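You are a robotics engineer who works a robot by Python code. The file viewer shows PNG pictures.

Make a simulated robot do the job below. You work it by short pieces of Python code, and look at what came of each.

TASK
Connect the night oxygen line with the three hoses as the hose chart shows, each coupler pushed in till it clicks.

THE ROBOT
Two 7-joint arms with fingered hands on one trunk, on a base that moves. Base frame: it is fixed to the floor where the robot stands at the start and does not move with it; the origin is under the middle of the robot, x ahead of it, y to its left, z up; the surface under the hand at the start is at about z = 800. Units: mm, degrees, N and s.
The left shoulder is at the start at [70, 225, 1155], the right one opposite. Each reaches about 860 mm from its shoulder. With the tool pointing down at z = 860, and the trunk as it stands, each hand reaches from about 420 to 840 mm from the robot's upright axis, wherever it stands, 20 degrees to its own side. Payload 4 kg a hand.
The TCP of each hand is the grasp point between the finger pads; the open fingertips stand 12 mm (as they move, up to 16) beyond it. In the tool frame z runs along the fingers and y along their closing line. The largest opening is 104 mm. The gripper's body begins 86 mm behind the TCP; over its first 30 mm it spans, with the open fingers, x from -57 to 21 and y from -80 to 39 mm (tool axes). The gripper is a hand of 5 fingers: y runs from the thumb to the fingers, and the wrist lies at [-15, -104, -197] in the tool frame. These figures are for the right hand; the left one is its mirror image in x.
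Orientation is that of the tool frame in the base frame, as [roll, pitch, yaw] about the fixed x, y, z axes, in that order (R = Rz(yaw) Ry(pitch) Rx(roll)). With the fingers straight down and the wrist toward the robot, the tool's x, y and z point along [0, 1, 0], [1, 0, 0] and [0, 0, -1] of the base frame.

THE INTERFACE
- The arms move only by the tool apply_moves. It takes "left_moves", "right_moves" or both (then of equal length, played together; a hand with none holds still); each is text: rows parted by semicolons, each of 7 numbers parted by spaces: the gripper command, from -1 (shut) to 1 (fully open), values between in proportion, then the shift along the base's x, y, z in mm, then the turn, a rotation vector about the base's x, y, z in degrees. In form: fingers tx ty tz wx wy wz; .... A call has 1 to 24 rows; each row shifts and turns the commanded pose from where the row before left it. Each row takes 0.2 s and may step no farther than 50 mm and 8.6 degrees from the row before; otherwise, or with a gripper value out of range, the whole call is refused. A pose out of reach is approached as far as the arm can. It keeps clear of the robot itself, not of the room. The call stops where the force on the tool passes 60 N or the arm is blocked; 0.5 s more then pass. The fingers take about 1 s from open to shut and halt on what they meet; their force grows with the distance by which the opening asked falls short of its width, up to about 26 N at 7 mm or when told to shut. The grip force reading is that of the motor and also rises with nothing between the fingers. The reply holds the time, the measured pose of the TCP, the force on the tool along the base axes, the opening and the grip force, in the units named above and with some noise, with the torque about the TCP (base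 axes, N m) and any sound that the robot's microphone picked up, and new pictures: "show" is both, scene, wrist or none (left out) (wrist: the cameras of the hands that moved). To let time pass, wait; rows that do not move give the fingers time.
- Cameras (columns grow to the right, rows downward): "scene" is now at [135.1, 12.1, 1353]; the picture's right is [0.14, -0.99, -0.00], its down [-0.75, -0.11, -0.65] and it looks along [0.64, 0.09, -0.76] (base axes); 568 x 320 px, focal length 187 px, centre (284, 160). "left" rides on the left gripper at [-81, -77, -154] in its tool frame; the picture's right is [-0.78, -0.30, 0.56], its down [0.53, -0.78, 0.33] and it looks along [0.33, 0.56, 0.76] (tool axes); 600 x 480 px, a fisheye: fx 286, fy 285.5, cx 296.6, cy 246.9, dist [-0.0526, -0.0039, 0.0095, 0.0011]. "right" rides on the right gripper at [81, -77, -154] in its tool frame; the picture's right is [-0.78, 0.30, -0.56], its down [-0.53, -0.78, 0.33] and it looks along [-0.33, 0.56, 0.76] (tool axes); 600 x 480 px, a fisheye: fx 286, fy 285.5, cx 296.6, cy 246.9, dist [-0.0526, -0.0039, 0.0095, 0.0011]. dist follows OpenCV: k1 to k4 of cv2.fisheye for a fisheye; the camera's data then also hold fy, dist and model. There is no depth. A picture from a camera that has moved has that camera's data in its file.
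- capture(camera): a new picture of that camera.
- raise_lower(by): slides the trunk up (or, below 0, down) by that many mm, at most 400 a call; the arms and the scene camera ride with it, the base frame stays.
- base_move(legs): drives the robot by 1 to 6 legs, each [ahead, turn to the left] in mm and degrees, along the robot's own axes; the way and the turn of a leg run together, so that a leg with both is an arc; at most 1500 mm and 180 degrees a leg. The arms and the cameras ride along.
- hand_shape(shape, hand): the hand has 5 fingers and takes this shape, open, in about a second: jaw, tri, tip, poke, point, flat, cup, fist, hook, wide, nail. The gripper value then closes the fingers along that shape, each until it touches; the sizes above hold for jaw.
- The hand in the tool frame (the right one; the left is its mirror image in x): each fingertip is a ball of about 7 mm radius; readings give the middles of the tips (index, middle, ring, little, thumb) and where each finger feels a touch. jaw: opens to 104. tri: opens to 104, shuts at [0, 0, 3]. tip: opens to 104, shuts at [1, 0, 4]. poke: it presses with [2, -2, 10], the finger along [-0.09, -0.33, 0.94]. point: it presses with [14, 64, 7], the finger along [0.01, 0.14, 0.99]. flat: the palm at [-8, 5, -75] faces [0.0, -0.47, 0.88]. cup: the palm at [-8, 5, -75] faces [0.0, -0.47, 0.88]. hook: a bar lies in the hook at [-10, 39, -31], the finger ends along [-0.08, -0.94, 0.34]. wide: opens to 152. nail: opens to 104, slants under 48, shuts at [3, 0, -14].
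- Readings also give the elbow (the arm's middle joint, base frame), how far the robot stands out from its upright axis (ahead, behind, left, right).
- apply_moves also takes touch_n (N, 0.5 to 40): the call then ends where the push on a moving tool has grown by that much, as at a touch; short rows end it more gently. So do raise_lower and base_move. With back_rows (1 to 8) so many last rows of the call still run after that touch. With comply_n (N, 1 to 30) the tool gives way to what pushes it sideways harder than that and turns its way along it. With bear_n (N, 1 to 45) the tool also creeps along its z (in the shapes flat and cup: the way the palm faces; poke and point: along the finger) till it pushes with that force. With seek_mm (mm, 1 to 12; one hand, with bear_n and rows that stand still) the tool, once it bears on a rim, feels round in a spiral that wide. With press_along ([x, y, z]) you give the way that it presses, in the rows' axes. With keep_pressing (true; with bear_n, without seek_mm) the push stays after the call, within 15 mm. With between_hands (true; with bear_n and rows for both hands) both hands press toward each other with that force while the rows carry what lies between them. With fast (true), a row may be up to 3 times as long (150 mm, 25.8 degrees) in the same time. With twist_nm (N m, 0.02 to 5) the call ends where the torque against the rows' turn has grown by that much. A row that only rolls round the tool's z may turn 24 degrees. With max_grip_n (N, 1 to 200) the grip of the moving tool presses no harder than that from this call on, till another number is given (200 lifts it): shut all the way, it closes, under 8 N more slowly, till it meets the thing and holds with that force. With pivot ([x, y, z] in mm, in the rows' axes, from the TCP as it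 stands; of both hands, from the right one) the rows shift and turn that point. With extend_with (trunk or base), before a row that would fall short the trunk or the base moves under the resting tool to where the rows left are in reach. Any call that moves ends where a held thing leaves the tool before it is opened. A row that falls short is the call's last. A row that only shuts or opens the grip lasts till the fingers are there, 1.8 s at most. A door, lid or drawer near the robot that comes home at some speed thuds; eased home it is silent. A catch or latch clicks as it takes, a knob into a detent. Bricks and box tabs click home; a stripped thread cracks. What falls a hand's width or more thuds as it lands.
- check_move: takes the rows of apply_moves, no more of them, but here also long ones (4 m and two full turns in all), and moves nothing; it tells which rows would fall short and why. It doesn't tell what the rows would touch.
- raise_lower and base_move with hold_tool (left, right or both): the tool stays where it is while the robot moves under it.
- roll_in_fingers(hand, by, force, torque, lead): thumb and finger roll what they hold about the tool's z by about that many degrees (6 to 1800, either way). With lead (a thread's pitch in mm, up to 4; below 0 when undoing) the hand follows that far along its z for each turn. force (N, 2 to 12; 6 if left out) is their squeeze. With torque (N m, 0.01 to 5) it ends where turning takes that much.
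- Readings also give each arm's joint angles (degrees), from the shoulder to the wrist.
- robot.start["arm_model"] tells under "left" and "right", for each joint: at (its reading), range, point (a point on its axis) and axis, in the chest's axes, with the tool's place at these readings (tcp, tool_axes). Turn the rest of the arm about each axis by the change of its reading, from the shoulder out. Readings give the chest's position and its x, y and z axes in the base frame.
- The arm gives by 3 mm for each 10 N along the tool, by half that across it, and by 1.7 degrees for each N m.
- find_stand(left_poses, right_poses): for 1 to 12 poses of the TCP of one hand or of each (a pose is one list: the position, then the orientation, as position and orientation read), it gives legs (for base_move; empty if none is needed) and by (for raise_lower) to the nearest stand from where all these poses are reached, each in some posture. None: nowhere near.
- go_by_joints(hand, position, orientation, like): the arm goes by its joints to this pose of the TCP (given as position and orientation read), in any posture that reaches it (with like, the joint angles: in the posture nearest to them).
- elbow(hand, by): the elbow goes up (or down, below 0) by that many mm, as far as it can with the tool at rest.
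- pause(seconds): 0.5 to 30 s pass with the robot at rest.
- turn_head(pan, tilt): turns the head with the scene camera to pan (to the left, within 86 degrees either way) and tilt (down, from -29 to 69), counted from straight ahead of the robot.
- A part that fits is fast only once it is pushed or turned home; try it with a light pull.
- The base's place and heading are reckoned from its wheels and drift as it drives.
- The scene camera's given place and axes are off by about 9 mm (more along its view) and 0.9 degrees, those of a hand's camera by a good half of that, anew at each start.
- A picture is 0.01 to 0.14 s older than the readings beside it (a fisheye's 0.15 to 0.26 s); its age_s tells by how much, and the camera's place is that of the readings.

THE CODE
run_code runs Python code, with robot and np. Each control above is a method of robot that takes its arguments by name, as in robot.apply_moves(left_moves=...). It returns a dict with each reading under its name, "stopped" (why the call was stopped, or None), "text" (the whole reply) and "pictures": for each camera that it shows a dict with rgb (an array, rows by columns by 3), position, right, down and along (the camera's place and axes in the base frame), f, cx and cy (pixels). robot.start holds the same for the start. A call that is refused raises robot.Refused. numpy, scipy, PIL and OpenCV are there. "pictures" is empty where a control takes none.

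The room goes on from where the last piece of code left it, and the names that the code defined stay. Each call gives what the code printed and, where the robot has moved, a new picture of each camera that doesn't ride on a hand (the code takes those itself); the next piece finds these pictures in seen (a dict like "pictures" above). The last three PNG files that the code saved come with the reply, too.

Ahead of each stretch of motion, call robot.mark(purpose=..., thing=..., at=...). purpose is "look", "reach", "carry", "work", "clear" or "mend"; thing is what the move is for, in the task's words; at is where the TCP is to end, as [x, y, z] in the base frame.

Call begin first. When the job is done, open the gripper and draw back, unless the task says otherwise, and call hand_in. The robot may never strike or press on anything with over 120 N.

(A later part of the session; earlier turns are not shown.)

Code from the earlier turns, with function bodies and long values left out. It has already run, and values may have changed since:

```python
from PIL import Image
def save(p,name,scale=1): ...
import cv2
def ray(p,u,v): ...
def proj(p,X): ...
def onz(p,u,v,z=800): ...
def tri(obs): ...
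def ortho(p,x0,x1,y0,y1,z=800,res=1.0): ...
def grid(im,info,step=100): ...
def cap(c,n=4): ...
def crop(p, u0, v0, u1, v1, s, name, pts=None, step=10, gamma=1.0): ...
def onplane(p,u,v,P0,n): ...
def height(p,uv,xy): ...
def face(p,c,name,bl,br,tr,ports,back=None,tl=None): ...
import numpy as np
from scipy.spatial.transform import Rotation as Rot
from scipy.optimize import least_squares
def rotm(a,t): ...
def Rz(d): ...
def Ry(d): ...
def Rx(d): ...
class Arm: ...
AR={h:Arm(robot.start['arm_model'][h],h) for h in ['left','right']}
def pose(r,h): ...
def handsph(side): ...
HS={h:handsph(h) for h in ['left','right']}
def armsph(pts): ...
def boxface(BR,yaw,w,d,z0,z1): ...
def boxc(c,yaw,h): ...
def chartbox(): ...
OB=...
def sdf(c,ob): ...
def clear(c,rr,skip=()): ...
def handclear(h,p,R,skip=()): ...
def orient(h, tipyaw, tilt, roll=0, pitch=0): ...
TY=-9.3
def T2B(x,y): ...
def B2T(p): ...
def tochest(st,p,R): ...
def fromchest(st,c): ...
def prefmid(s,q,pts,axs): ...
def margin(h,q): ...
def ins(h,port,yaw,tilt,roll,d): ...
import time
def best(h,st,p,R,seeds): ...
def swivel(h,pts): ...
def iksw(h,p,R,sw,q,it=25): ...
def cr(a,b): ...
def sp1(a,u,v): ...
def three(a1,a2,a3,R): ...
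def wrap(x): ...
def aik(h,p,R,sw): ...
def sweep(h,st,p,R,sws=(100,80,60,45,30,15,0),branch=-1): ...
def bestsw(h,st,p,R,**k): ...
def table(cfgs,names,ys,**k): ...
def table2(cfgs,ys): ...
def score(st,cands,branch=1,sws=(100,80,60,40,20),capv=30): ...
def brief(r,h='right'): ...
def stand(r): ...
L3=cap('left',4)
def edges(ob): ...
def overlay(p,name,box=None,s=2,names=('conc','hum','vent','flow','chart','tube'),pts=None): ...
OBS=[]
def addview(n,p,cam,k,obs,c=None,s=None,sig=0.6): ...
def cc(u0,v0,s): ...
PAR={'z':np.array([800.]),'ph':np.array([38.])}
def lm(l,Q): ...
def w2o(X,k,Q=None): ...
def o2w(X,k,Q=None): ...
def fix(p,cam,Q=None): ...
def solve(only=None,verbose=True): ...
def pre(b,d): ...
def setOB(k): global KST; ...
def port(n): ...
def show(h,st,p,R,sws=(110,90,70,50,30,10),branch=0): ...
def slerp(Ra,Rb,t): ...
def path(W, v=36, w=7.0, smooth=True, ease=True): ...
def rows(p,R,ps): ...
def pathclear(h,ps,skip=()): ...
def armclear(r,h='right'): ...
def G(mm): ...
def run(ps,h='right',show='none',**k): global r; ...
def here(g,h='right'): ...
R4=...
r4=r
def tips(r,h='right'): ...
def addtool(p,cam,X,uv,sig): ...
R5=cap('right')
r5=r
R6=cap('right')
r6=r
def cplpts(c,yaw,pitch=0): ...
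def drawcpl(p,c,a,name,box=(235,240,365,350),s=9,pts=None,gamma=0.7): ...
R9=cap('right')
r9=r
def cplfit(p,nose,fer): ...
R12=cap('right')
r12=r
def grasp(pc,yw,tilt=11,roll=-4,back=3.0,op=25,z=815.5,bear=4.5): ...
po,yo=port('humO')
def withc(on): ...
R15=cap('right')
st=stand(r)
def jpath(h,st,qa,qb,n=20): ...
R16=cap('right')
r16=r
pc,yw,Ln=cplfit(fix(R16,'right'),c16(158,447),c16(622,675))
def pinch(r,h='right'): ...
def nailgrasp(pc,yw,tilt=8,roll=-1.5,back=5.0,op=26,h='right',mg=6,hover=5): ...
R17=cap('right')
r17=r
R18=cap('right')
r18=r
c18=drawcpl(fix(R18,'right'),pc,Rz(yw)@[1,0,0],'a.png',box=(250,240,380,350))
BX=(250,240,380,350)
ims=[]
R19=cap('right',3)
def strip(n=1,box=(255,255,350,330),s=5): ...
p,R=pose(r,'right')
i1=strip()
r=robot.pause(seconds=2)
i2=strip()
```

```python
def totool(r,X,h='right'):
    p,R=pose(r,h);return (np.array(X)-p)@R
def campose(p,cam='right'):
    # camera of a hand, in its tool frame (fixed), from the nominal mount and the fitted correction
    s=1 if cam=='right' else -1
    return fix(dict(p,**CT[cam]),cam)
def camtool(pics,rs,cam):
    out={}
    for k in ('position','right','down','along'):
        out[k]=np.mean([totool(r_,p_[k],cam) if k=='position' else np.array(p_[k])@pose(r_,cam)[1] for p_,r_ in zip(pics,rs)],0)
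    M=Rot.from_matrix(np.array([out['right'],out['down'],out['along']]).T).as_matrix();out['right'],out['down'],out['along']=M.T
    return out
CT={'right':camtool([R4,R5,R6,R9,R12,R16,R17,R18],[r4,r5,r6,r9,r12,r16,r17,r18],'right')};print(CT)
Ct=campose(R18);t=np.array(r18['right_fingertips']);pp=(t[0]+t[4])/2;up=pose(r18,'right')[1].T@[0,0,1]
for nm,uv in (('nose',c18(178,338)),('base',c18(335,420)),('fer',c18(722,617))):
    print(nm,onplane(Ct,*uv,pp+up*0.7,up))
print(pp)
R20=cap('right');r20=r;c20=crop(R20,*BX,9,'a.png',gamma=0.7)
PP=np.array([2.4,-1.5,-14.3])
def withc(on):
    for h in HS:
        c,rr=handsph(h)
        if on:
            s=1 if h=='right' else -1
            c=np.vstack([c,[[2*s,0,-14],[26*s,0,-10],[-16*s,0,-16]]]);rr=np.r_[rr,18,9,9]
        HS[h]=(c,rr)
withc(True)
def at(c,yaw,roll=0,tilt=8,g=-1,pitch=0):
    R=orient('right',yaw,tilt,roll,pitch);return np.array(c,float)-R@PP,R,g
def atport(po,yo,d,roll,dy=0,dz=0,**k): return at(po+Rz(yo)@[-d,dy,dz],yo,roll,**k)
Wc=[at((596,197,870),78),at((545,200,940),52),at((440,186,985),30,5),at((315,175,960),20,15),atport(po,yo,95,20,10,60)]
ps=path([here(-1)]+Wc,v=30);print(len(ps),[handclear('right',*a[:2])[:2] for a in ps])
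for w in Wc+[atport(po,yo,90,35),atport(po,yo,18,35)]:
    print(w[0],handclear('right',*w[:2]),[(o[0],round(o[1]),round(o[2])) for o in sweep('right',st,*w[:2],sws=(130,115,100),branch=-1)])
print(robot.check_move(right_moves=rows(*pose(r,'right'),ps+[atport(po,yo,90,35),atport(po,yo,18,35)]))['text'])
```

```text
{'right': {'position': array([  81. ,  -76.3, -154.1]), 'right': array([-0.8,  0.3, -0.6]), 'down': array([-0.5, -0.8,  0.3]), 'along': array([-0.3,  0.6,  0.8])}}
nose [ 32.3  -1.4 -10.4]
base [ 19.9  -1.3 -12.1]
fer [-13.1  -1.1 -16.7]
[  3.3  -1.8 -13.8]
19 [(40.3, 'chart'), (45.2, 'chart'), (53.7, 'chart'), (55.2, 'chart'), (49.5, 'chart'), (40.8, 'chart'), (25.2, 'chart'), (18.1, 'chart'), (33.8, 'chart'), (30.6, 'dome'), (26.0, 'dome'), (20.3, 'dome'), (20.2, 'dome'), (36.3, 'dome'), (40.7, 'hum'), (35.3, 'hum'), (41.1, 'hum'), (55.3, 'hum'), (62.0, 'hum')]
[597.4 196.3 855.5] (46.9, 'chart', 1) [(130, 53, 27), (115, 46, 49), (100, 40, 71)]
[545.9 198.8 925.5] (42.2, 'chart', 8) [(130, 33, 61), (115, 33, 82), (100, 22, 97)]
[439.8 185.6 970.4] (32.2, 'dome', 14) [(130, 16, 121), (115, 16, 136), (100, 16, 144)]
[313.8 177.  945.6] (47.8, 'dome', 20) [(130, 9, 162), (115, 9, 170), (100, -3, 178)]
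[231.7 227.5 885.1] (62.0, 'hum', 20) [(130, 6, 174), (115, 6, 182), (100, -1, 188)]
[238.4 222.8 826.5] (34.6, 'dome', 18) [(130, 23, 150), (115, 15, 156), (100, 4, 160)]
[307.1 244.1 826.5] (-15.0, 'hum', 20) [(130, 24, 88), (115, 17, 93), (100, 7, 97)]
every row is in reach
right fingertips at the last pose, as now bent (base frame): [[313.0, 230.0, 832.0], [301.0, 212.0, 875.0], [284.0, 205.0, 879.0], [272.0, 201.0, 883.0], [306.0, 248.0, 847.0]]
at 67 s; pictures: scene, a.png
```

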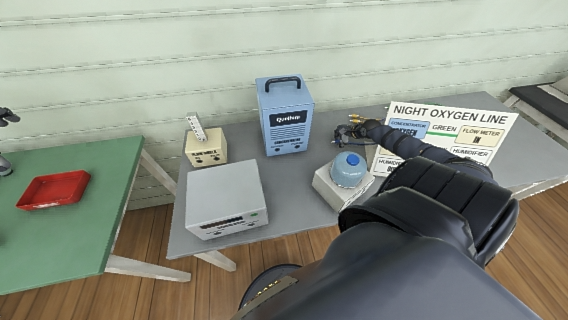

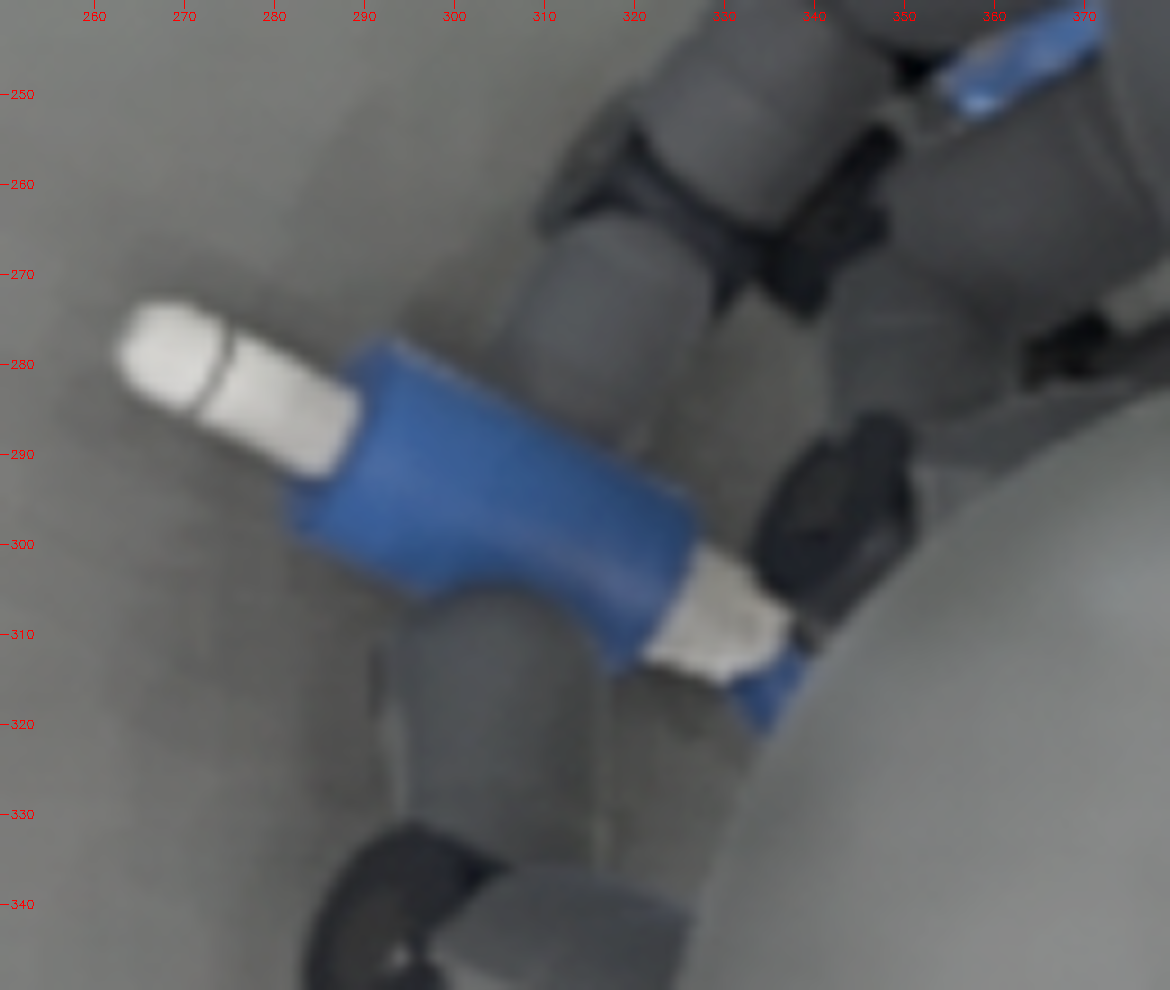

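```python
Wc=[at((598,199,870),78),at((552,208,955),50),at((440,186,1000),30,5),at((320,178,965),20,20),atport(po,yo,100,25,15,50)]
ps=path([here(-1)]+Wc,v=28);print(len(ps),pathclear('right',ps))
ck=robot.check_move(right_moves=rows(*pose(r,'right'),ps))['text'];print(ck.split('\n')[0])
if ck.startswith('every'):
    run(ps);brief(r);print(armclear(r))
    R21=cap('right');r21=r;overlay(fix(R21,'right'),'a.png',s=2,pts=[po,port('humI')[0]],names=('hum',))
    c21=crop(R21,*BX,9,'b.png',gamma=0.7)
```

```text
21 (22.1, 'dome', 14, 13)
every row is in reach
t 71.4 stopped: None
 pos [224.2, 234.1, 876.4] ori [-155.0, -7.5, 13.8] F [0.4, -0.8, -0.6] T [-0.04, -0.02, -0.02] w 8.8 gf 6.9
 q [-55.8, -1.8, 58.3, 135.9, 38.1, -82.5, 57.6] elbow [-109.3, 352.5, 1083.7] base [0.4, 631.0, 18.6] chest [4.9, 634.6, 1275.8]
 | right_fingertips: [[3.3, 11.1, -12.8], [-7.8, -2.0, -58.9], [-24.5, -4.0, -64.9], [-37.4, -5.9, -70.8], [3.0, -14.1, -15.8]]
 | right_touch: [[3.0, 5.5, -13.5], -, -, -, [3.3, -7.3, -15.0]]
 | right joints allow a turn about the tool's z of: [100.0, -230.0]
('arm', (183.3, 'dome', 11), 'hand', (67.3, 'hum', 20), 'swivel', 114, 'margin', 8)
at 72 s; pictures: scene, a.png, b.png
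```

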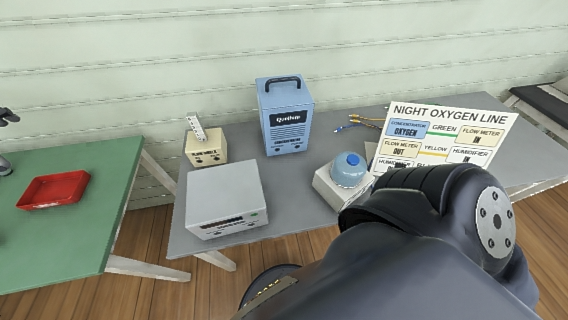

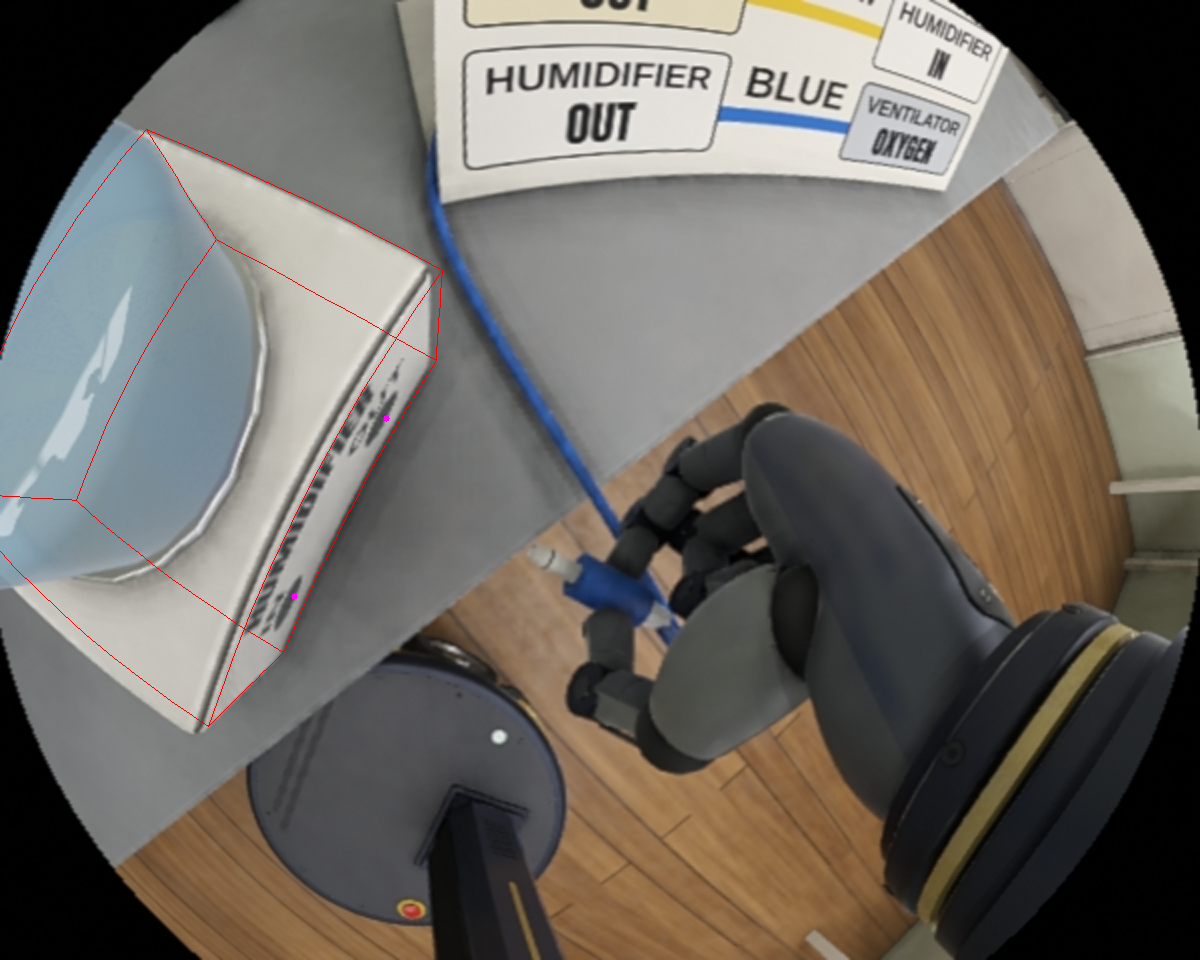

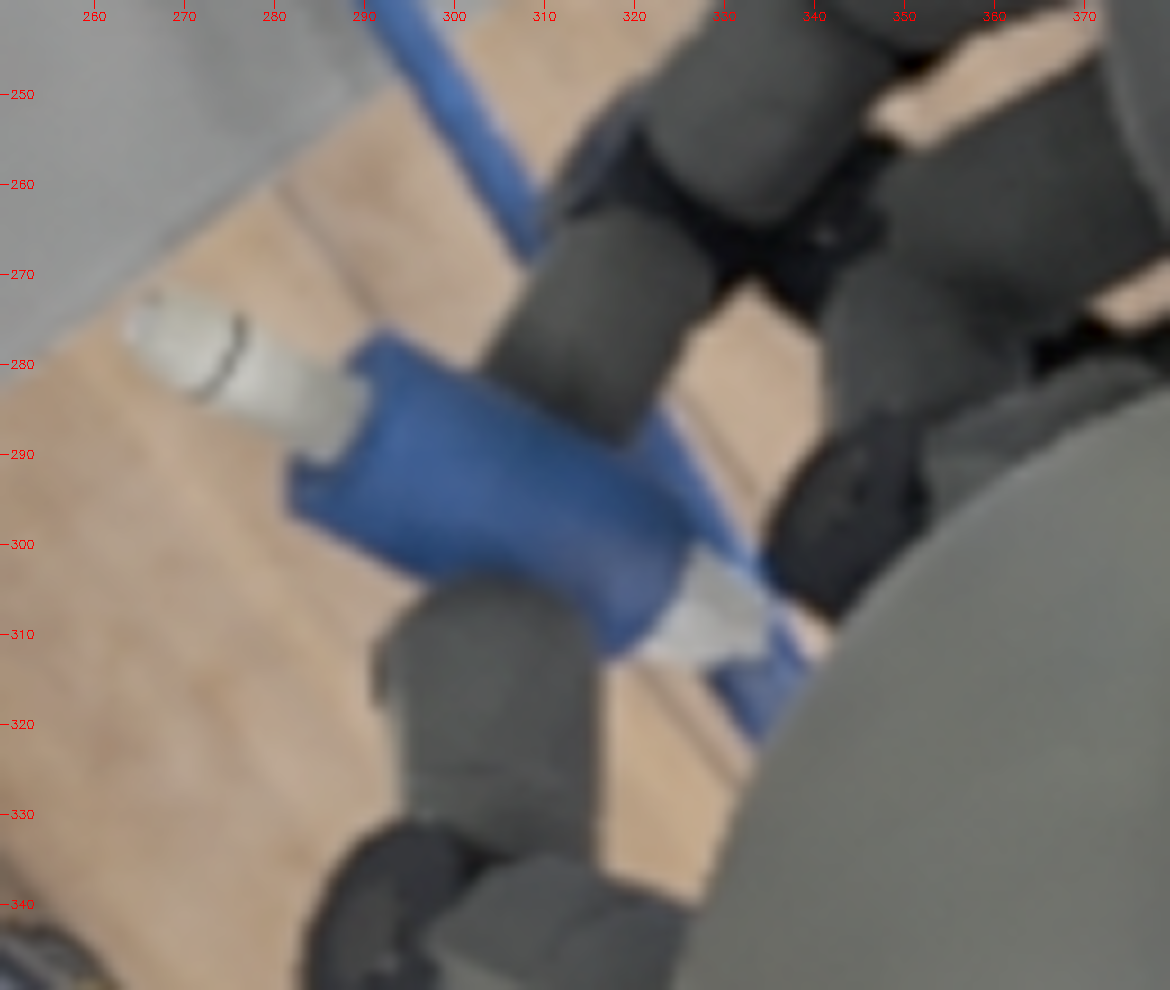

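```python
st=stand(r)
CT['left']=camtool([L3],[r],'left');print(CT['left'])
def rightsph(r=None,pose_=None,sw=115):
    p,R=pose_;c,rr=HS['right'];o=sweep('right',st,p,R,sws=(sw,),branch=0)[0]
    c2,r2=armsph(AR['right'].fk(o[3])[2]);return np.vstack([c@R.T+p,fromchest(st,c2)]),np.r_[rr,r2]
def bodyclear(st,c,rr):
    loc=(c-[st[0],st[1],1155+st[3]])@Rz(st[2])
    return float(min((sdf(loc,(np.array([10,0,-110.]),np.eye(3),np.array([130,150,210.])))-rr).min(),(sdf(loc,(np.array([-30,0,-700.]),np.eye(3),np.array([90,90,400.])))-rr).min()))
OPEN=np.array([[0,59,3],[11,59,3],[28,59,0],[43,57,-19],[0,-59,2],[0,-55,-30.]])
def tablebox(): return boxc(w2o([*T2B(231+305,130),780],KST),TY+PAR['st%d'%KST][2],(305,880,22))
def leftview(target,cams,avoid,N=4000,seed=0,qref=None):
    rng=np.random.default_rng(seed);out=[];C=dict(L3,**CT['left']);qref=np.array(r['left_joint angles']) if qref is None else qref
    for i in range(N):
        cp=cams(rng);d=target-cp;d/=np.linalg.norm(d)
        _,dt=ray(C,rng.uniform(370,520),rng.uniform(130,380))
        R=Rot.from_rotvec(d*rng.uniform(-np.pi,np.pi)).as_matrix()@Rot.align_vectors([d],[dt])[0].as_matrix()
        p=cp-R@C['position'];c,rr=HS['left'];c=np.vstack([c,OPEN])@R.T+p;rr=np.r_[rr,[10]*6]
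        cl=min(clear(c,rr)[0],(sdf(c,tablebox())-rr).min(),bodyclear(st,c,rr),(np.linalg.norm(c[:,None]-avoid[0][None],axis=2)-rr[:,None]-avoid[1][None]).min())
        if cl<35:continue
        for o in sweep('left',st,p,R,sws=(120,95,70,45),branch=-1):
            if o[1]<12 or o[2]<35:continue
            c2,r2=armsph(AR['left'].fk(o[3])[2]);c2=fromchest(st,c2)
            cl2=min(bodyclear(st,c2[4:],r2[4:]),(sdf(c2,tablebox())-r2).min(),(np.linalg.norm(c2[:,None]-avoid[0][None],axis=2)-r2[:,None]-avoid[1][None]).min())
            if cl2<25:continue
            out.append((np.degrees(Rot.from_matrix(R@pose(r,'left')[1].T).magnitude()),cp,p,R,o,cl,cl2))
    return sorted(out,key=lambda a:a[0])
av=[rightsph(pose_=atport(po,yo,d,35)[:2]) for d in (20,100)];av=(np.vstack([a_[0] for a_ in av]),np.concatenate([a_[1] for a_ in av]))
t=time.time()
res=leftview(po+Rz(yo)@[-15,0,0],lambda g:po+Rz(yo)@[-g.uniform(70,220),g.uniform(200,400),g.uniform(20,170)],av,N=6000)
print(len(res),time.time()-t)
for a_ in res[:12]: print(round(a_[0]),'cam',Rz(-yo)@(a_[1]-po),'tcp',a_[2],Rot.from_matrix(a_[3]).as_euler('xyz',degrees=True),'sw',a_[4][0],'m',round(a_[4][1]),a_[4][3].round(),round(a_[5]),round(a_[6]))
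```

```text
{'position': array([ -83.2,  -77.5, -154.6]), 'right': array([-0.8, -0.3,  0.6]), 'down': array([ 0.5, -0.8,  0.3]), 'along': array([0.3, 0.6, 0.8])}
5 14.306188583374023
90 cam [-86.4 285.1  68. ] tcp [338.3 418.9 910.6] [107.4  16.3  41.2] sw 120 m 14 [  35.   -9. -120.   74.  -90.  -63.  147.] 36 28
101 cam [-82.3 335.6  61.4] tcp [318.8 460.8 943.7] [96.4 10.9 35.4] sw 120 m 20 [  35.   -1. -118.   79. -107.  -67.  152.] 36 42
105 cam [-88.5 329.8  44.1] tcp [311.7 457.3 941.7] [93.4  6.6 36.3] sw 120 m 20 [  34.   -3. -119.   75. -111.  -70.  150.] 36 38
112 cam [-71.7 340.4  41.8] tcp [308.7 451.5 951.5] [92.8 -0.4 30.1] sw 120 m 17 [  35.   -1. -115.   76. -122.  -63.  155.] 43 46
112 cam [-71.7 340.4  41.8] tcp [308.7 451.5 951.5] [92.8 -0.4 30.1] sw 95 m 13 [  47.   -9. -134.   76. -101.  -78.  149.] 43 67
at 72 s; pictures: none, as the robot has not moved
```

```python
lib7=r'''
from scipy.ndimage import map_coordinates,gaussian_filter1d
DIM=dict(hb=13.0,rb=7.5,rt=4.0,xg=23.0,xn=29.5,rf=4.6)
def contours(C,c,a,D):
    a=a/np.linalg.norm(a);out=[]
    def fr(x):
        v=np.array(C['position'])-(c+a*x);e2=v-a*(v@a);e2/=np.linalg.norm(e2);return np.cross(a,e2),e2,v@a
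    def line(x0,x1,ra,n,kind):
        for sg in (1,-1):
            for x in np.linspace(x0,x1,n):
                e1,e2,_=fr(x);out.append((c+a*x+sg*ra*e1,a,sg*e1,kind))
    def arc(x,ra,near,lim,n,kind,sgn,lo=0):
        e1,e2,_=fr(x)
        for t in np.radians(np.linspace(-lim,lim,n)):
            if abs(t)<np.radians(lo):continue
            out.append((c+a*x+ra*(near*e2*np.cos(t)+e1*np.sin(t)),-near*e2*np.sin(t)+e1*np.cos(t),a*sgn,kind))
    line(-D['hb']+2.5,D['hb']-2.5,D['rb'],12,'col');line(D['hb']+4,D['xg']-1.5,D['rt'],5,'met')
    arc(-D['hb'],D['rb'],1,62,17,'col',-1);arc(D['hb'],D['rb'],-1,68,23,'col',1,42)
    arc(D['hb'],D['rt'],1,55,9,'col',1);arc(D['xg'],D['rt'],1,58,11,'gro',1)
    e1,e2,_=fr(D['xn'])
    for s in (-1,0,1): out.append((c+a*D['xn']+s*e1*0.9,e1,a,'met'))
    return out
def chroma(rgb,col):
    R,Gc,B=[rgb[...,i].astype(float) for i in range(3)];s=(R+Gc+B)/3+25
    return {'blue':(B-R)/s,'yellow':((R+Gc)/2-B)/s,'green':(Gc-(R+B)/2)/s}[col]
def measure(p,C,c,a,D,col,rng):
    ch=chroma(p['rgb'],col);rgb=p['rgb'].astype(float);lum=rgb.mean(2);M=[];ts=np.arange(-rng-1.5,rng+1.51,0.1)
    K=contours(C,c,a,D);U=proj(C,[k[0] for k in K]);T=proj(C,[k[0]+0.1*k[1] for k in K])-U;O=proj(C,[k[0]+0.1*k[2] for k in K])-U
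    ref=float(map_coordinates(ch,proj(C,c+a*6)[:,::-1].T,order=1)[0])
    for i,k in enumerate(K):
        n=np.array([-T[i,1],T[i,0]]);n/=np.linalg.norm(n);n*=np.sign(n@O[i]);xy=(U[i]+ts[:,None]*n)[:,::-1].T
        smp=lambda im:map_coordinates(im,xy,order=3,prefilter=True,mode='nearest')
        sub=lambda im:map_coordinates(im[int(U[i,1])-12:int(U[i,1])+13,int(U[i,0])-12:int(U[i,0])+13],xy-np.array([[int(U[i,1])-12],[int(U[i,0])-12]]),order=3)
        if k[3]=='col':
            v=sub(ch);g=-gaussian_filter1d(v,5,order=1)*10;th=0.13*ref
            if v[:15].mean()<0.45*ref:M.append(None);continue
        elif k[3]=='met':
            g=np.sqrt(sum((gaussian_filter1d(sub(rgb[...,j]),5,order=1)*10)**2 for j in range(3)));th=10
        else: g=gaussian_filter1d(sub(lum),6,order=2)*100;th=5
        j=15+int(np.argmax(g[15:-15]))
        M.append((U[i]+ts[j]*n,n) if g[j]>th and 15<j<len(ts)-16 else None)
    return M
def axis(yw,pt): return np.array([np.cos(pt)*np.cos(yw),np.sin(yw)*np.cos(pt),np.sin(pt)])
def cres(C,c,a,D,M):
    U=proj(C,[k[0] for k in contours(C,c,a,D)]);return np.array([(u-m[0])@m[1] for u,m in zip(U,M) if m is not None])
def fitcpl(p,C,c,a,col,prior,D=None,its=(3,2,1.2,1.2)):
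    D=D or DIM;x=np.r_[c,np.arctan2(a[1],a[0]),np.arcsin(a[2])]
    for rg in its:
        M=measure(p,C,x[:3],axis(*x[3:]),D,col,rg)
        s=least_squares(lambda x:np.r_[cres(C,x[:3],axis(*x[3:]),D,M)/0.3,prior(x[:3],axis(*x[3:]))],x,loss='soft_l1',x_scale=[1,1,1,.03,.03],max_nfev=15);x=s.x
    e=cres(C,x[:3],axis(*x[3:]),D,M)
    return x[:3],axis(*x[3:]),M,np.sqrt(np.median(e**2)),len(e)
def drawfit(p,C,c,a,M,box=(250,255,350,330),s=7,D=None):
    im=np.ascontiguousarray(cv2.resize((255*(p['rgb'][box[1]:box[3],box[0]:box[2]]/255.)**0.7).astype(np.uint8),None,fx=s,fy=s,interpolation=cv2.INTER_CUBIC))
    f=lambda u:tuple(((u-box[:2]+0.5)*s).astype(int).tolist())
    for u,m in zip(proj(C,[k[0] for k in contours(C,c,a,D or DIM)]),M):
        cv2.circle(im,f(u),2,(255,255,0),-1)
        if m is not None:cv2.circle(im,f(m[0]),1,(255,0,0),-1)
    return im
def ang(a): return np.round(np.degrees([np.arctan2(a[1],a[0]),np.arcsin(a[2])]),1)
'''
open('lib7.py','w').write(lib7); exec(lib7)
Ct=campose(R18)
# calibrate the sizes on pictures where it lay on the table
cal=[(R17,r17,(602.,198.5,807.5),83),(R12,r12,(620.2,202,809.),87.7),(R16,r16,(602.4,198.5,809.),82.8),(R9,r9,(616,161,809.),98),(R6,r6,(632,134.5,808.),88),(R5,r5,(631.6,135.5,808.),88)]
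sol=[]
for p_,r_,c_,y_ in cal:
    C=fix(p_,'right');z0=c_[2]
    c1,a1,M,e,n=fitcpl(p_,C,np.array(c_),axis(np.radians(y_),0),'blue',lambda c,a:[(c[2]-z0)/0.05,a[2]/0.001],its=(4,3,2,1.5));sol.append([C,c1,a1,M,z0]);print(c1,ang(a1),round(e,2),n)
keys=['hb','rb','rt','xg','xn']
for it in range(2):
    def f(x):
        D=dict(DIM,**dict(zip(keys,x[:5])));return np.concatenate([cres(s[0],np.r_[x[5+3*i:7+3*i],s[4]],axis(x[7+3*i],0),D,s[3]) for i,s in enumerate(sol)])/0.3
    s_=least_squares(f,np.r_[[DIM[k] for k in keys],np.concatenate([[s[1][0],s[1][1],np.arctan2(s[2][1],s[2][0])] for s in sol])],loss='soft_l1',max_nfev=10)
    DIM.update(dict(zip(keys,s_.x[:5])))
    for i,s in enumerate(sol):
        s[1]=np.r_[s_.x[5+3*i:7+3*i],s[4]];s[2]=axis(s_.x[7+3*i],0);s[3]=measure(cal[i][0],s[0],s[1],s[2],DIM,'blue',1.3)
print({k:round(v,2) for k,v in DIM.items()})
ims=[]
for i,s in enumerate(sol):
    z0=s[4];c1,a1,M,e,n=fitcpl(cal[i][0],s[0],s[1],s[2],'blue',lambda c,a:[(c[2]-z0)/0.05],its=(1.3,1.3));print('free pitch',ang(a1),round(e,2),n)
    if i<2: ims.append(drawfit(cal[i][0],s[0],c1,a1,M))
def inhand(p_,r_,col,c0=None,a0=None):
    t=np.array(r_['right_fingertips']);pp=(t[0]+t[4])/2;dn=(t[0]-t[4])/np.linalg.norm(t[0]-t[4])
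    def pr(c,a):
        q=c+a*((pp-c)@a);return [((q-pp)@dn)/0.15]
    a0=axis(0,np.radians(8)) if a0 is None else a0
    return fitcpl(p_,Ct,pp+a0*3 if c0 is None else c0,a0,col,pr,its=(4,3,2,1.3,1.3))
for p_,r_ in ((R18,r18),(R20,r20),(R21,r21)):
    c1,a1,M,e,n=inhand(p_,r_,'blue');print('in hand',c1,ang(a1),'nose',c1+a1*DIM['xn'],round(e,2),n)
    if p_ is not R18: ims.append(drawfit(p_,Ct,c1,a1,M))
Image.fromarray(np.vstack([np.hstack(ims[:2]),np.hstack(ims[2:])])).save('a.png')
```

```text
[601.8 199.1 807.5] [83.2 -0. ] 0.53 80
[620.  203.1 808.9] [88.  0.] 0.56 82
[601.9 199.1 809. ] [81.2 -0. ] 0.51 84
[614.6 162.2 808.9] [97.3  0. ] 0.75 82
[630.  138.3 808. ] [88.9 -0. ] 0.69 77
[630.5 138.4 807.9] [87.5  0. ] 0.62 82
{'hb': np.float64(12.43), 'rb': np.float64(7.15), 'rt': np.float64(3.27), 'xg': np.float64(22.91), 'xn': np.float64(28.87), 'rf': 4.6}
free pitch [81.1  0.6] 0.29 84
free pitch [87.3  1.1] 0.15 84
free pitch [81.1  0.1] 0.1 84
free pitch [97.3  1.1] 0.19 83
free pitch [88.1  0.3] 0.22 82
free pitch [87.5  1.1] 0.21 84
in hand [  8.1  -2.4 -16.2] [-0.4  5.8] nose [ 36.8  -2.6 -13.3] 0.19 75
in hand [  7.1  -2.3 -14.6] [-1.4  8. ] nose [ 35.7  -3.  -10.6] 0.11 78
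in hand [  6.9  -1.2 -14. ] [-2.2  5.5] nose [ 35.6  -2.3 -11.3] 0.19 61
at 72 s; pictures: a.png
```

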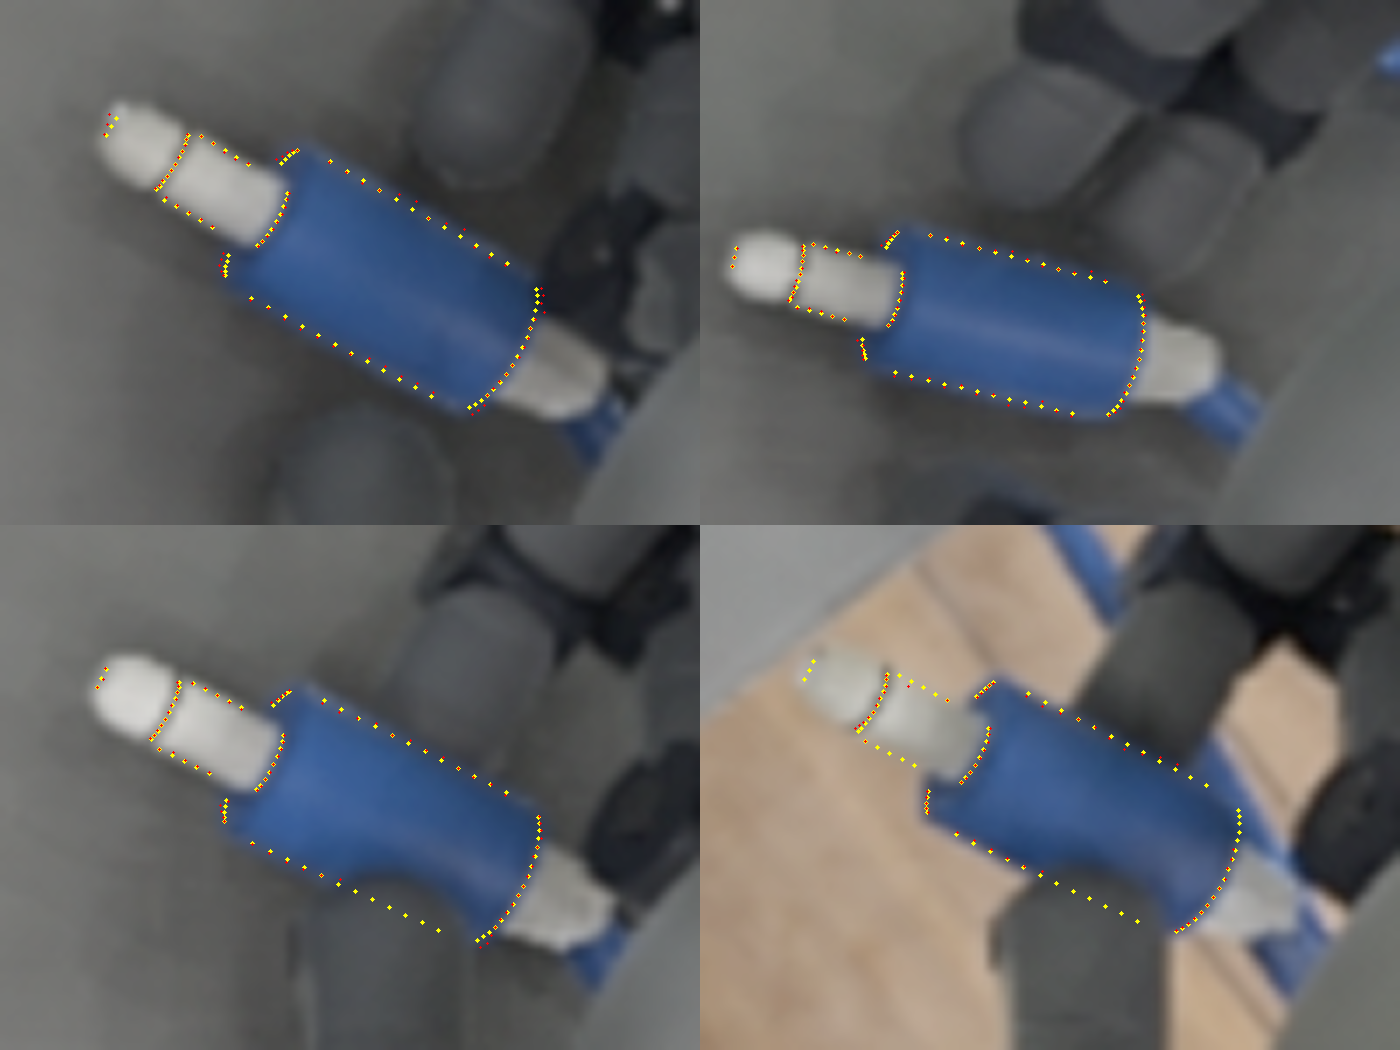

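```python
ca=crop(R21,150,120,240,250,10,'a.png',gamma=0.9)
cb=crop(R21,85,260,175,380,10,'b.png',gamma=0.9)
im=np.hstack([cv2.resize((255*(q['rgb'][v:v+60,u:u+70]/255.)**0.7).astype(np.uint8),None,fx=10,fy=10,interpolation=cv2.INTER_CUBIC) for q,u,v in ((R15,40,180),(R15,80,225))]);Image.fromarray(im).save('c.png')
```

```text
at 72 s; pictures: a.png, b.png, c.png
```

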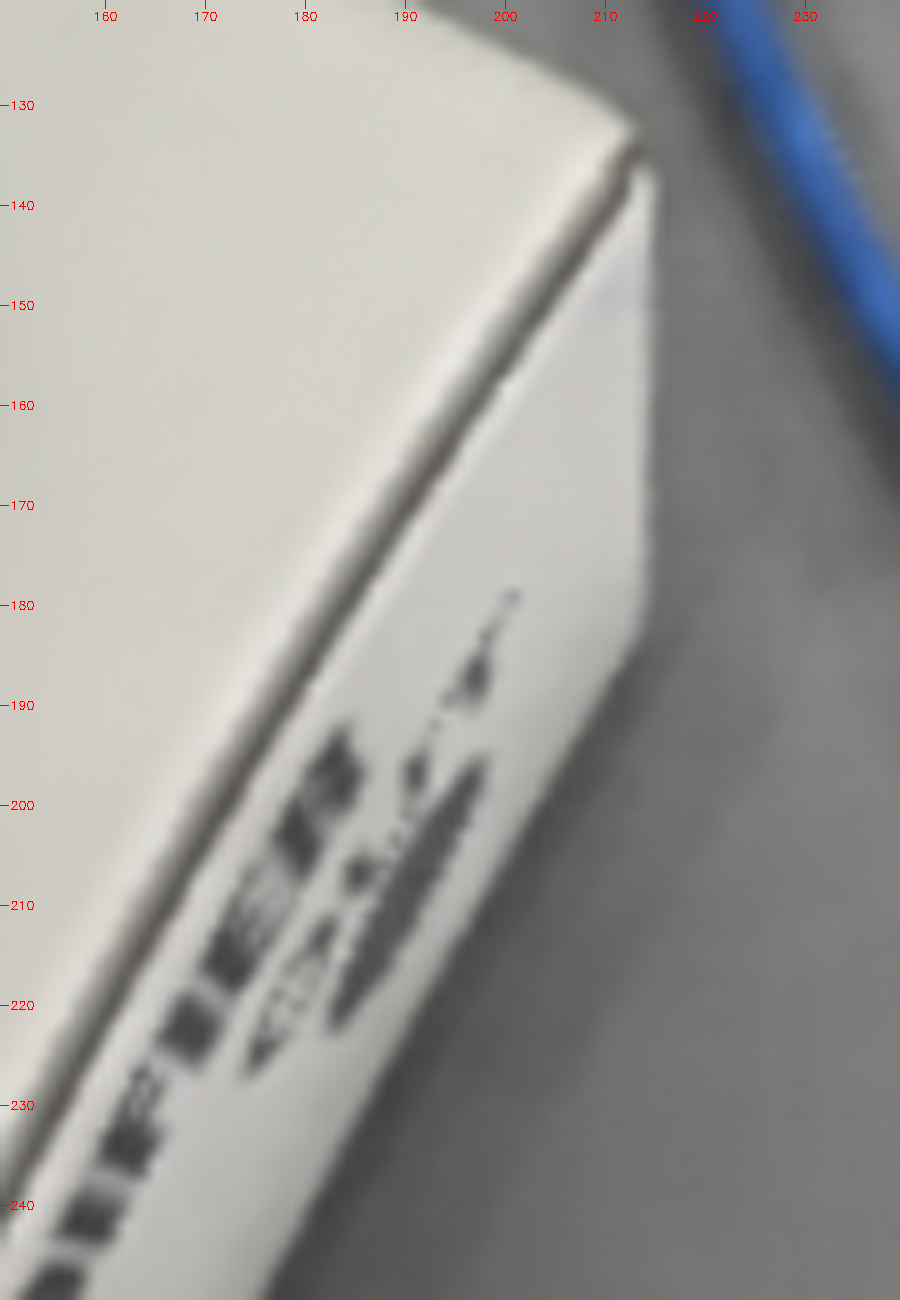

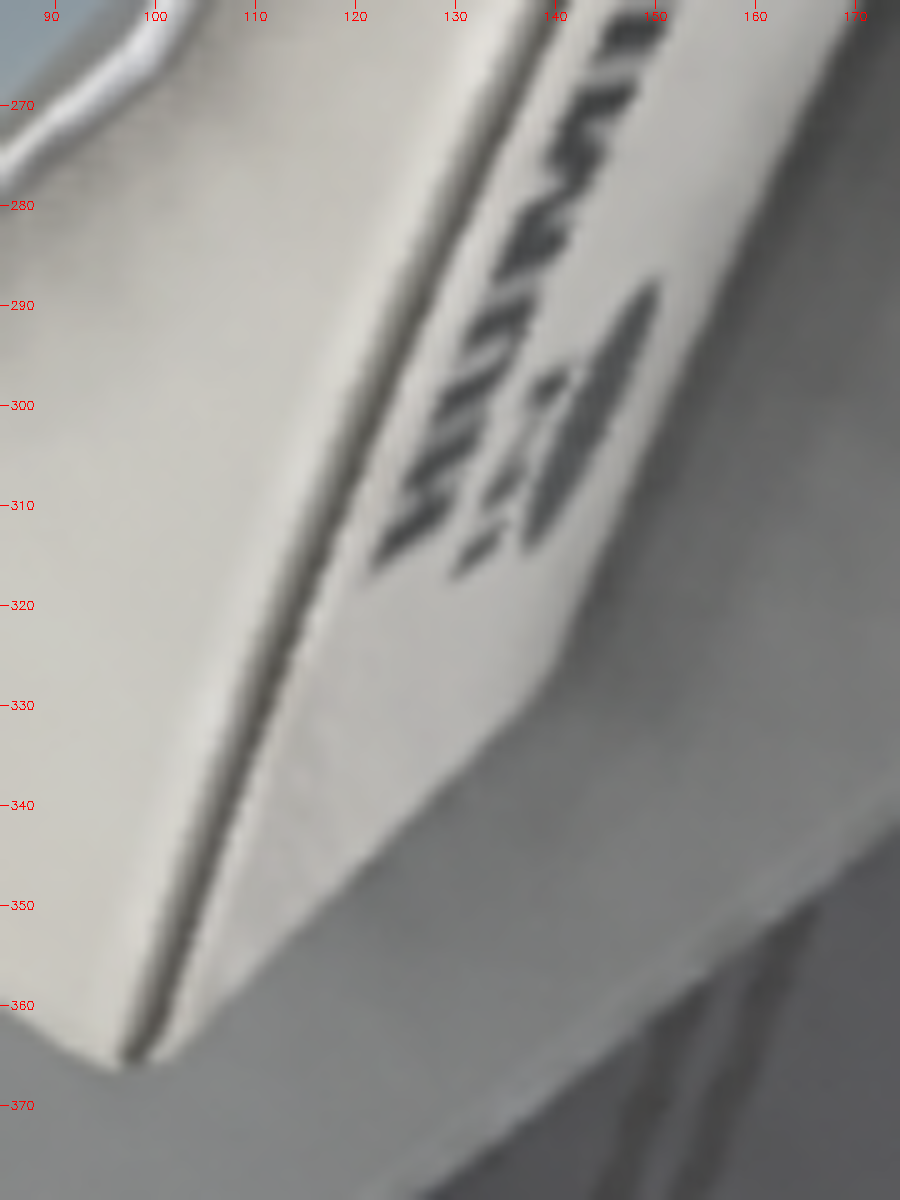

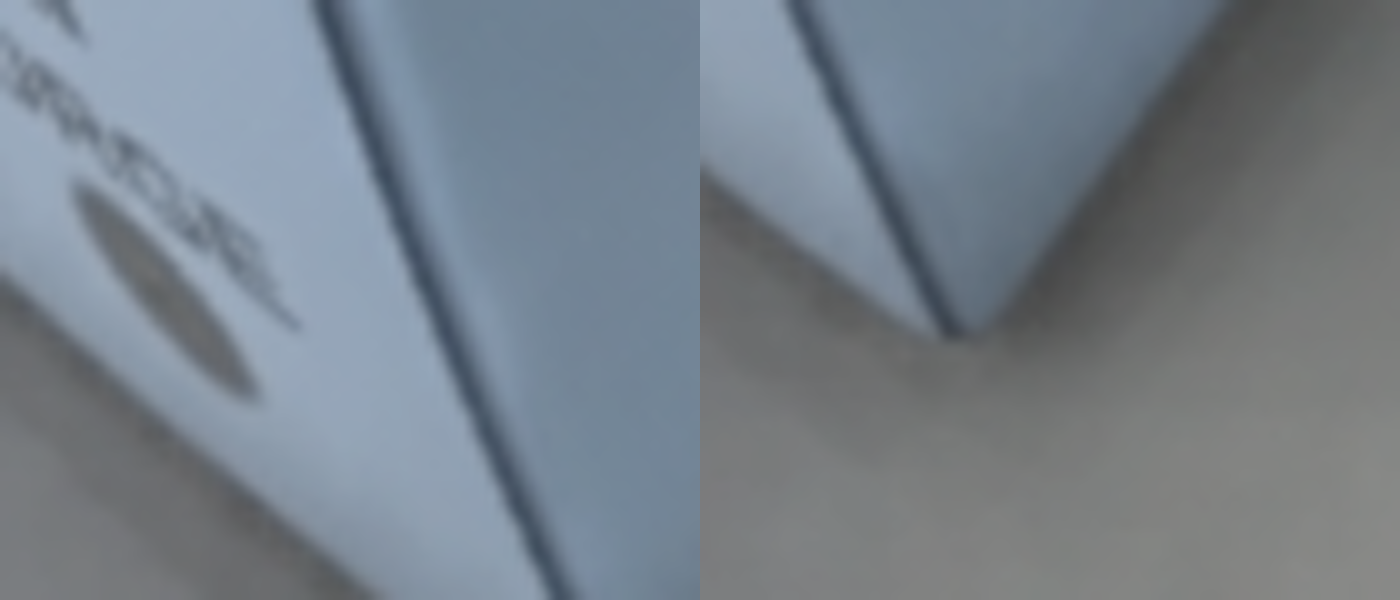

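```python
F=fix(R21,'right')
for z in (836,839,842):
    A=onz(F,*ca(407.5,894),z);B=onz(F,*cb(592,415.5),z);d=B-A;print(z,A,B,np.linalg.norm(d).round(1),np.degrees(np.arctan2(d[1],d[0])).round(1)-90)
addview('R21',R21,'right',1,{'hum.pR':(407.5,894,.3),'hum.FTR':(657,163,.8),'hum.FBR':(648,632,.8)},ca)
addview('R21',R21,'right',1,{'hum.pL':(592,415.5,.3),'hum.FTL':(158,1078,.8),'hum.FBL':(548,690,.8)},cb)
addview('R21',R21,'right',1,{'chartBL':(443,203),'chartBR':(946,191)},s=2,sig=1)
addview('R15',R15,'right',1,{'conc.pR':(40+166/10-.5,180+291/10-.5,.4),'conc.FBR':(80+250/10-.5,225+350/10-.5,.8)})
addview('R12',R12,'right',1,{'conc.pR':(16.3,214.2,.4),'conc.FBR':(82,269,1)})
OBS[:]=[o for o in OBS if not (o[0]=='R5')]
solve(verbose=1);setOB(1);print(port('humO'),port('humI'))
```

```text
836 [328.7 244.2 836. ] [303.4 324.1 836. ] 83.9 17.599999999999994
839 [328.1 244.4 839. ] [303.1 323.2 839. ] 82.8 17.599999999999994
842 [327.6 244.5 842. ] [302.9 322.3 842. ] 81.6 17.599999999999994
S1 rms 0.27 []
S0 rms 0.34 []
S3 rms 0.49 [('hum.BBL', [0.1, 2.1])]
R3 rms 0.74 [('b2', [1.0, 1.0])]
L0 rms 0.95 [('hum.BTR', [-3.1, 1.2]), ('hum.BTL', [0.1, -2.7])]
R0 rms 0.32 []
L3 rms 0.79 []
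R4 rms 1.36 [('conc.FBR', [-3.0, -0.1]), ('conc.BBR', [-3.2, -2.1]), ('hum.BBR', [-3.5, 0.2])]
R21 rms 0.65 []
R15 rms 0.93 [('conc.pR', [0.1, -1.4])]
R12 rms 2.14 [('conc.FBR', [1.8, 3.7])]
z [804.92] +- [1.5]
ph [39.64] +- [0.8]
conc [633.82, 340.26, -8.24, 184.73, 196.11, 261.2] +- [1.2, 1.2, 0.3, 1.0, 1.6, 1.1]
conc_p [137.29, 49.4] +- [1.2, 1.0]
hum [364.56, 200.9, 16.55, 154.86, 145.72, 103.32] +- [0.7, 0.8, 0.2, 0.8, 1.0, 1.0]
hum_p [117.96, 37.6] +- [0.6, 0.5]
vent [368.93, 600.23, -4.75, 227.43, 185.66, 147.55] +- [1.1, 1.5, 0.2, 1.1, 1.0, 1.3]
vent_p [169.46, 60.41] +- [1.3, 1.3]
flow [683.63, 699.42, -8.89, 134.62, 117.38, 104.86] +- [1.5, 1.8, 0.5, 1.5, 1.8, 1.8]
flow_p [103.02, 32.82] +- [1.3, 1.4]
cam_scene [-4.02, -2.81, -13.72, -0.22, 0.05, -0.94] +- [1.5, 1.7, 0.9, 0.1, 0.1, 0.1]
cam_left [0.6, 10.01, 2.52, -0.37, -0.12, 0.22] +- [1.4, 1.9, 1.3, 0.2, 0.2, 0.1]
cam_right [-3.45, -4.67, -6.04, -0.37, 0.06, -0.27] +- [0.6, 0.6, 1.1, 0.1, 0.1, 0.1]
st1 [-29.26, 11.17, 0.85] +- [0.7, 1.1, 0.1]
(array([327. , 244.5, 844.6]), np.float64(17.400956454356304)) (array([303. , 321.2, 844.6]), np.float64(17.400956454356304))
at 72 s; pictures: none, as the robot has not moved
```

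```python
def fixdome():
    cp=w2o(PAR['pt_cap'],KST);OB['dome']=(np.array([cp[0],cp[1],cp[2]-52]),Rz(17),np.array([40,40,40.]))
    OB['dome2']=(np.array([cp[0],cp[1],cp[2]-58]),Rz(17),np.array([58,30,34.]));OB['dome3']=(np.array([cp[0],cp[1],cp[2]-58]),Rz(17),np.array([30,58,34.]));OB['cap']=(cp-[0,0,8],Rz(17),np.array([20,20,10.]))
fixdome()
po=np.array([327.6,244.5,841.5]);yo=17.5
NOSE=np.array([35.6,-2.3,-11.3]);AX=axis(np.radians(-2.2),np.radians(5.5))
def nosepose(po,yo,d,roll,dy=0,dz=0,xp=1.5,g=-1,h='right'):
    # tool pose that puts the measured nose d mm in front of the port with the coupler's axis on the port's axis
    a=Rz(yo)@Ry(-xp)@[1,0,0];R=orient(h,yo,8,roll);R=Rot.align_vectors([a],[R@AX])[0].as_matrix()@R
    return po+Rz(yo)@[-d,dy,dz]-R@NOSE,R,g
withc(False)
for d in (62,20,0,-16): print(d,handclear('right',*nosepose(po,yo,d,38)[:2]),[(o[0],round(o[1])) for o in sweep('right',st,*nosepose(po,yo,d,38)[:2],sws=(130,115),branch=-1)])
ps=path([here(-1),nosepose(po,yo,64,38)],v=16,w=4,smooth=False)
print(robot.check_move(right_moves=rows(*pose(r,'right'),ps+[nosepose(po,yo,-16,38)]))['text'].split('\n')[0])
run(ps);brief(r);print(armclear(r))
R22=cap('right');r22=r;overlay(fix(R22,'right'),'a.png',s=2,pts=[po,port('humI')[0]],names=('hum',))
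Ct=campose(R22);c1,a1,M,e,n=inhand(R22,r22,'blue');print('in hand',c1,ang(a1),'nose',c1+a1*DIM['xn'],round(e,2),n)
Image.fromarray(drawfit(R22,Ct,c1,a1,M)).save('b.png')
u=proj(fix(R22,'right'),[po,port('humI')[0]]).astype(int);print(u)
ca=crop(R22,min(u[:,0])-30,min(u[:,1])-35,max(u[:,0])+30,max(u[:,1])+35,7,'c.png')
```

```text
62 (50.4, 'dome2', 18) [(130, 19), (115, 15)]
20 (24.2, 'dome', 18) [(130, 20), (115, 16)]
0 (18.4, 'dome3', 18) [(130, 20), (115, 17)]
-16 (3.9, 'hum', 13) [(130, 20), (115, 18)]
every row is in reach
t 73.0 stopped: None
 pos [232.7, 222.6, 827.7] ori [-141.8, -4.3, 12.6] F [0.3, 0.1, -0.1] T [-0.03, 0.01, 0.01] w 8.8 gf 7.2
 q [-50.9, 7.6, 56.8, 119.2, 47.6, -86.9, 54.7] elbow [-68.4, 309.8, 1063.2] base [0.4, 631.0, 18.6] chest [4.9, 634.6, 1275.8]
 | right_fingertips: [[3.3, 11.1, -12.8], [-7.8, -2.0, -58.9], [-24.5, -4.0, -64.9], [-37.4, -5.9, -70.8], [3.0, -14.1, -15.8]]
 | right_touch: [[3.7, 6.3, -13.5], -, -, -, [3.6, -8.4, -14.8]]
 | right joints allow a turn about the tool's z of: [120.0, -210.0]
('arm', (156.2, 'dome2', 11), 'hand', (50.4, 'dome2', 18), 'swivel', 115, 'margin', 15)
in hand [  6.6  -0.3 -12.7] [0.  7.1] nose [35.2 -0.3 -9.1] 0.2 75
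[[174 226]
 [129 333]]
at 73 s; pictures: scene, a.png, b.png, c.png
```

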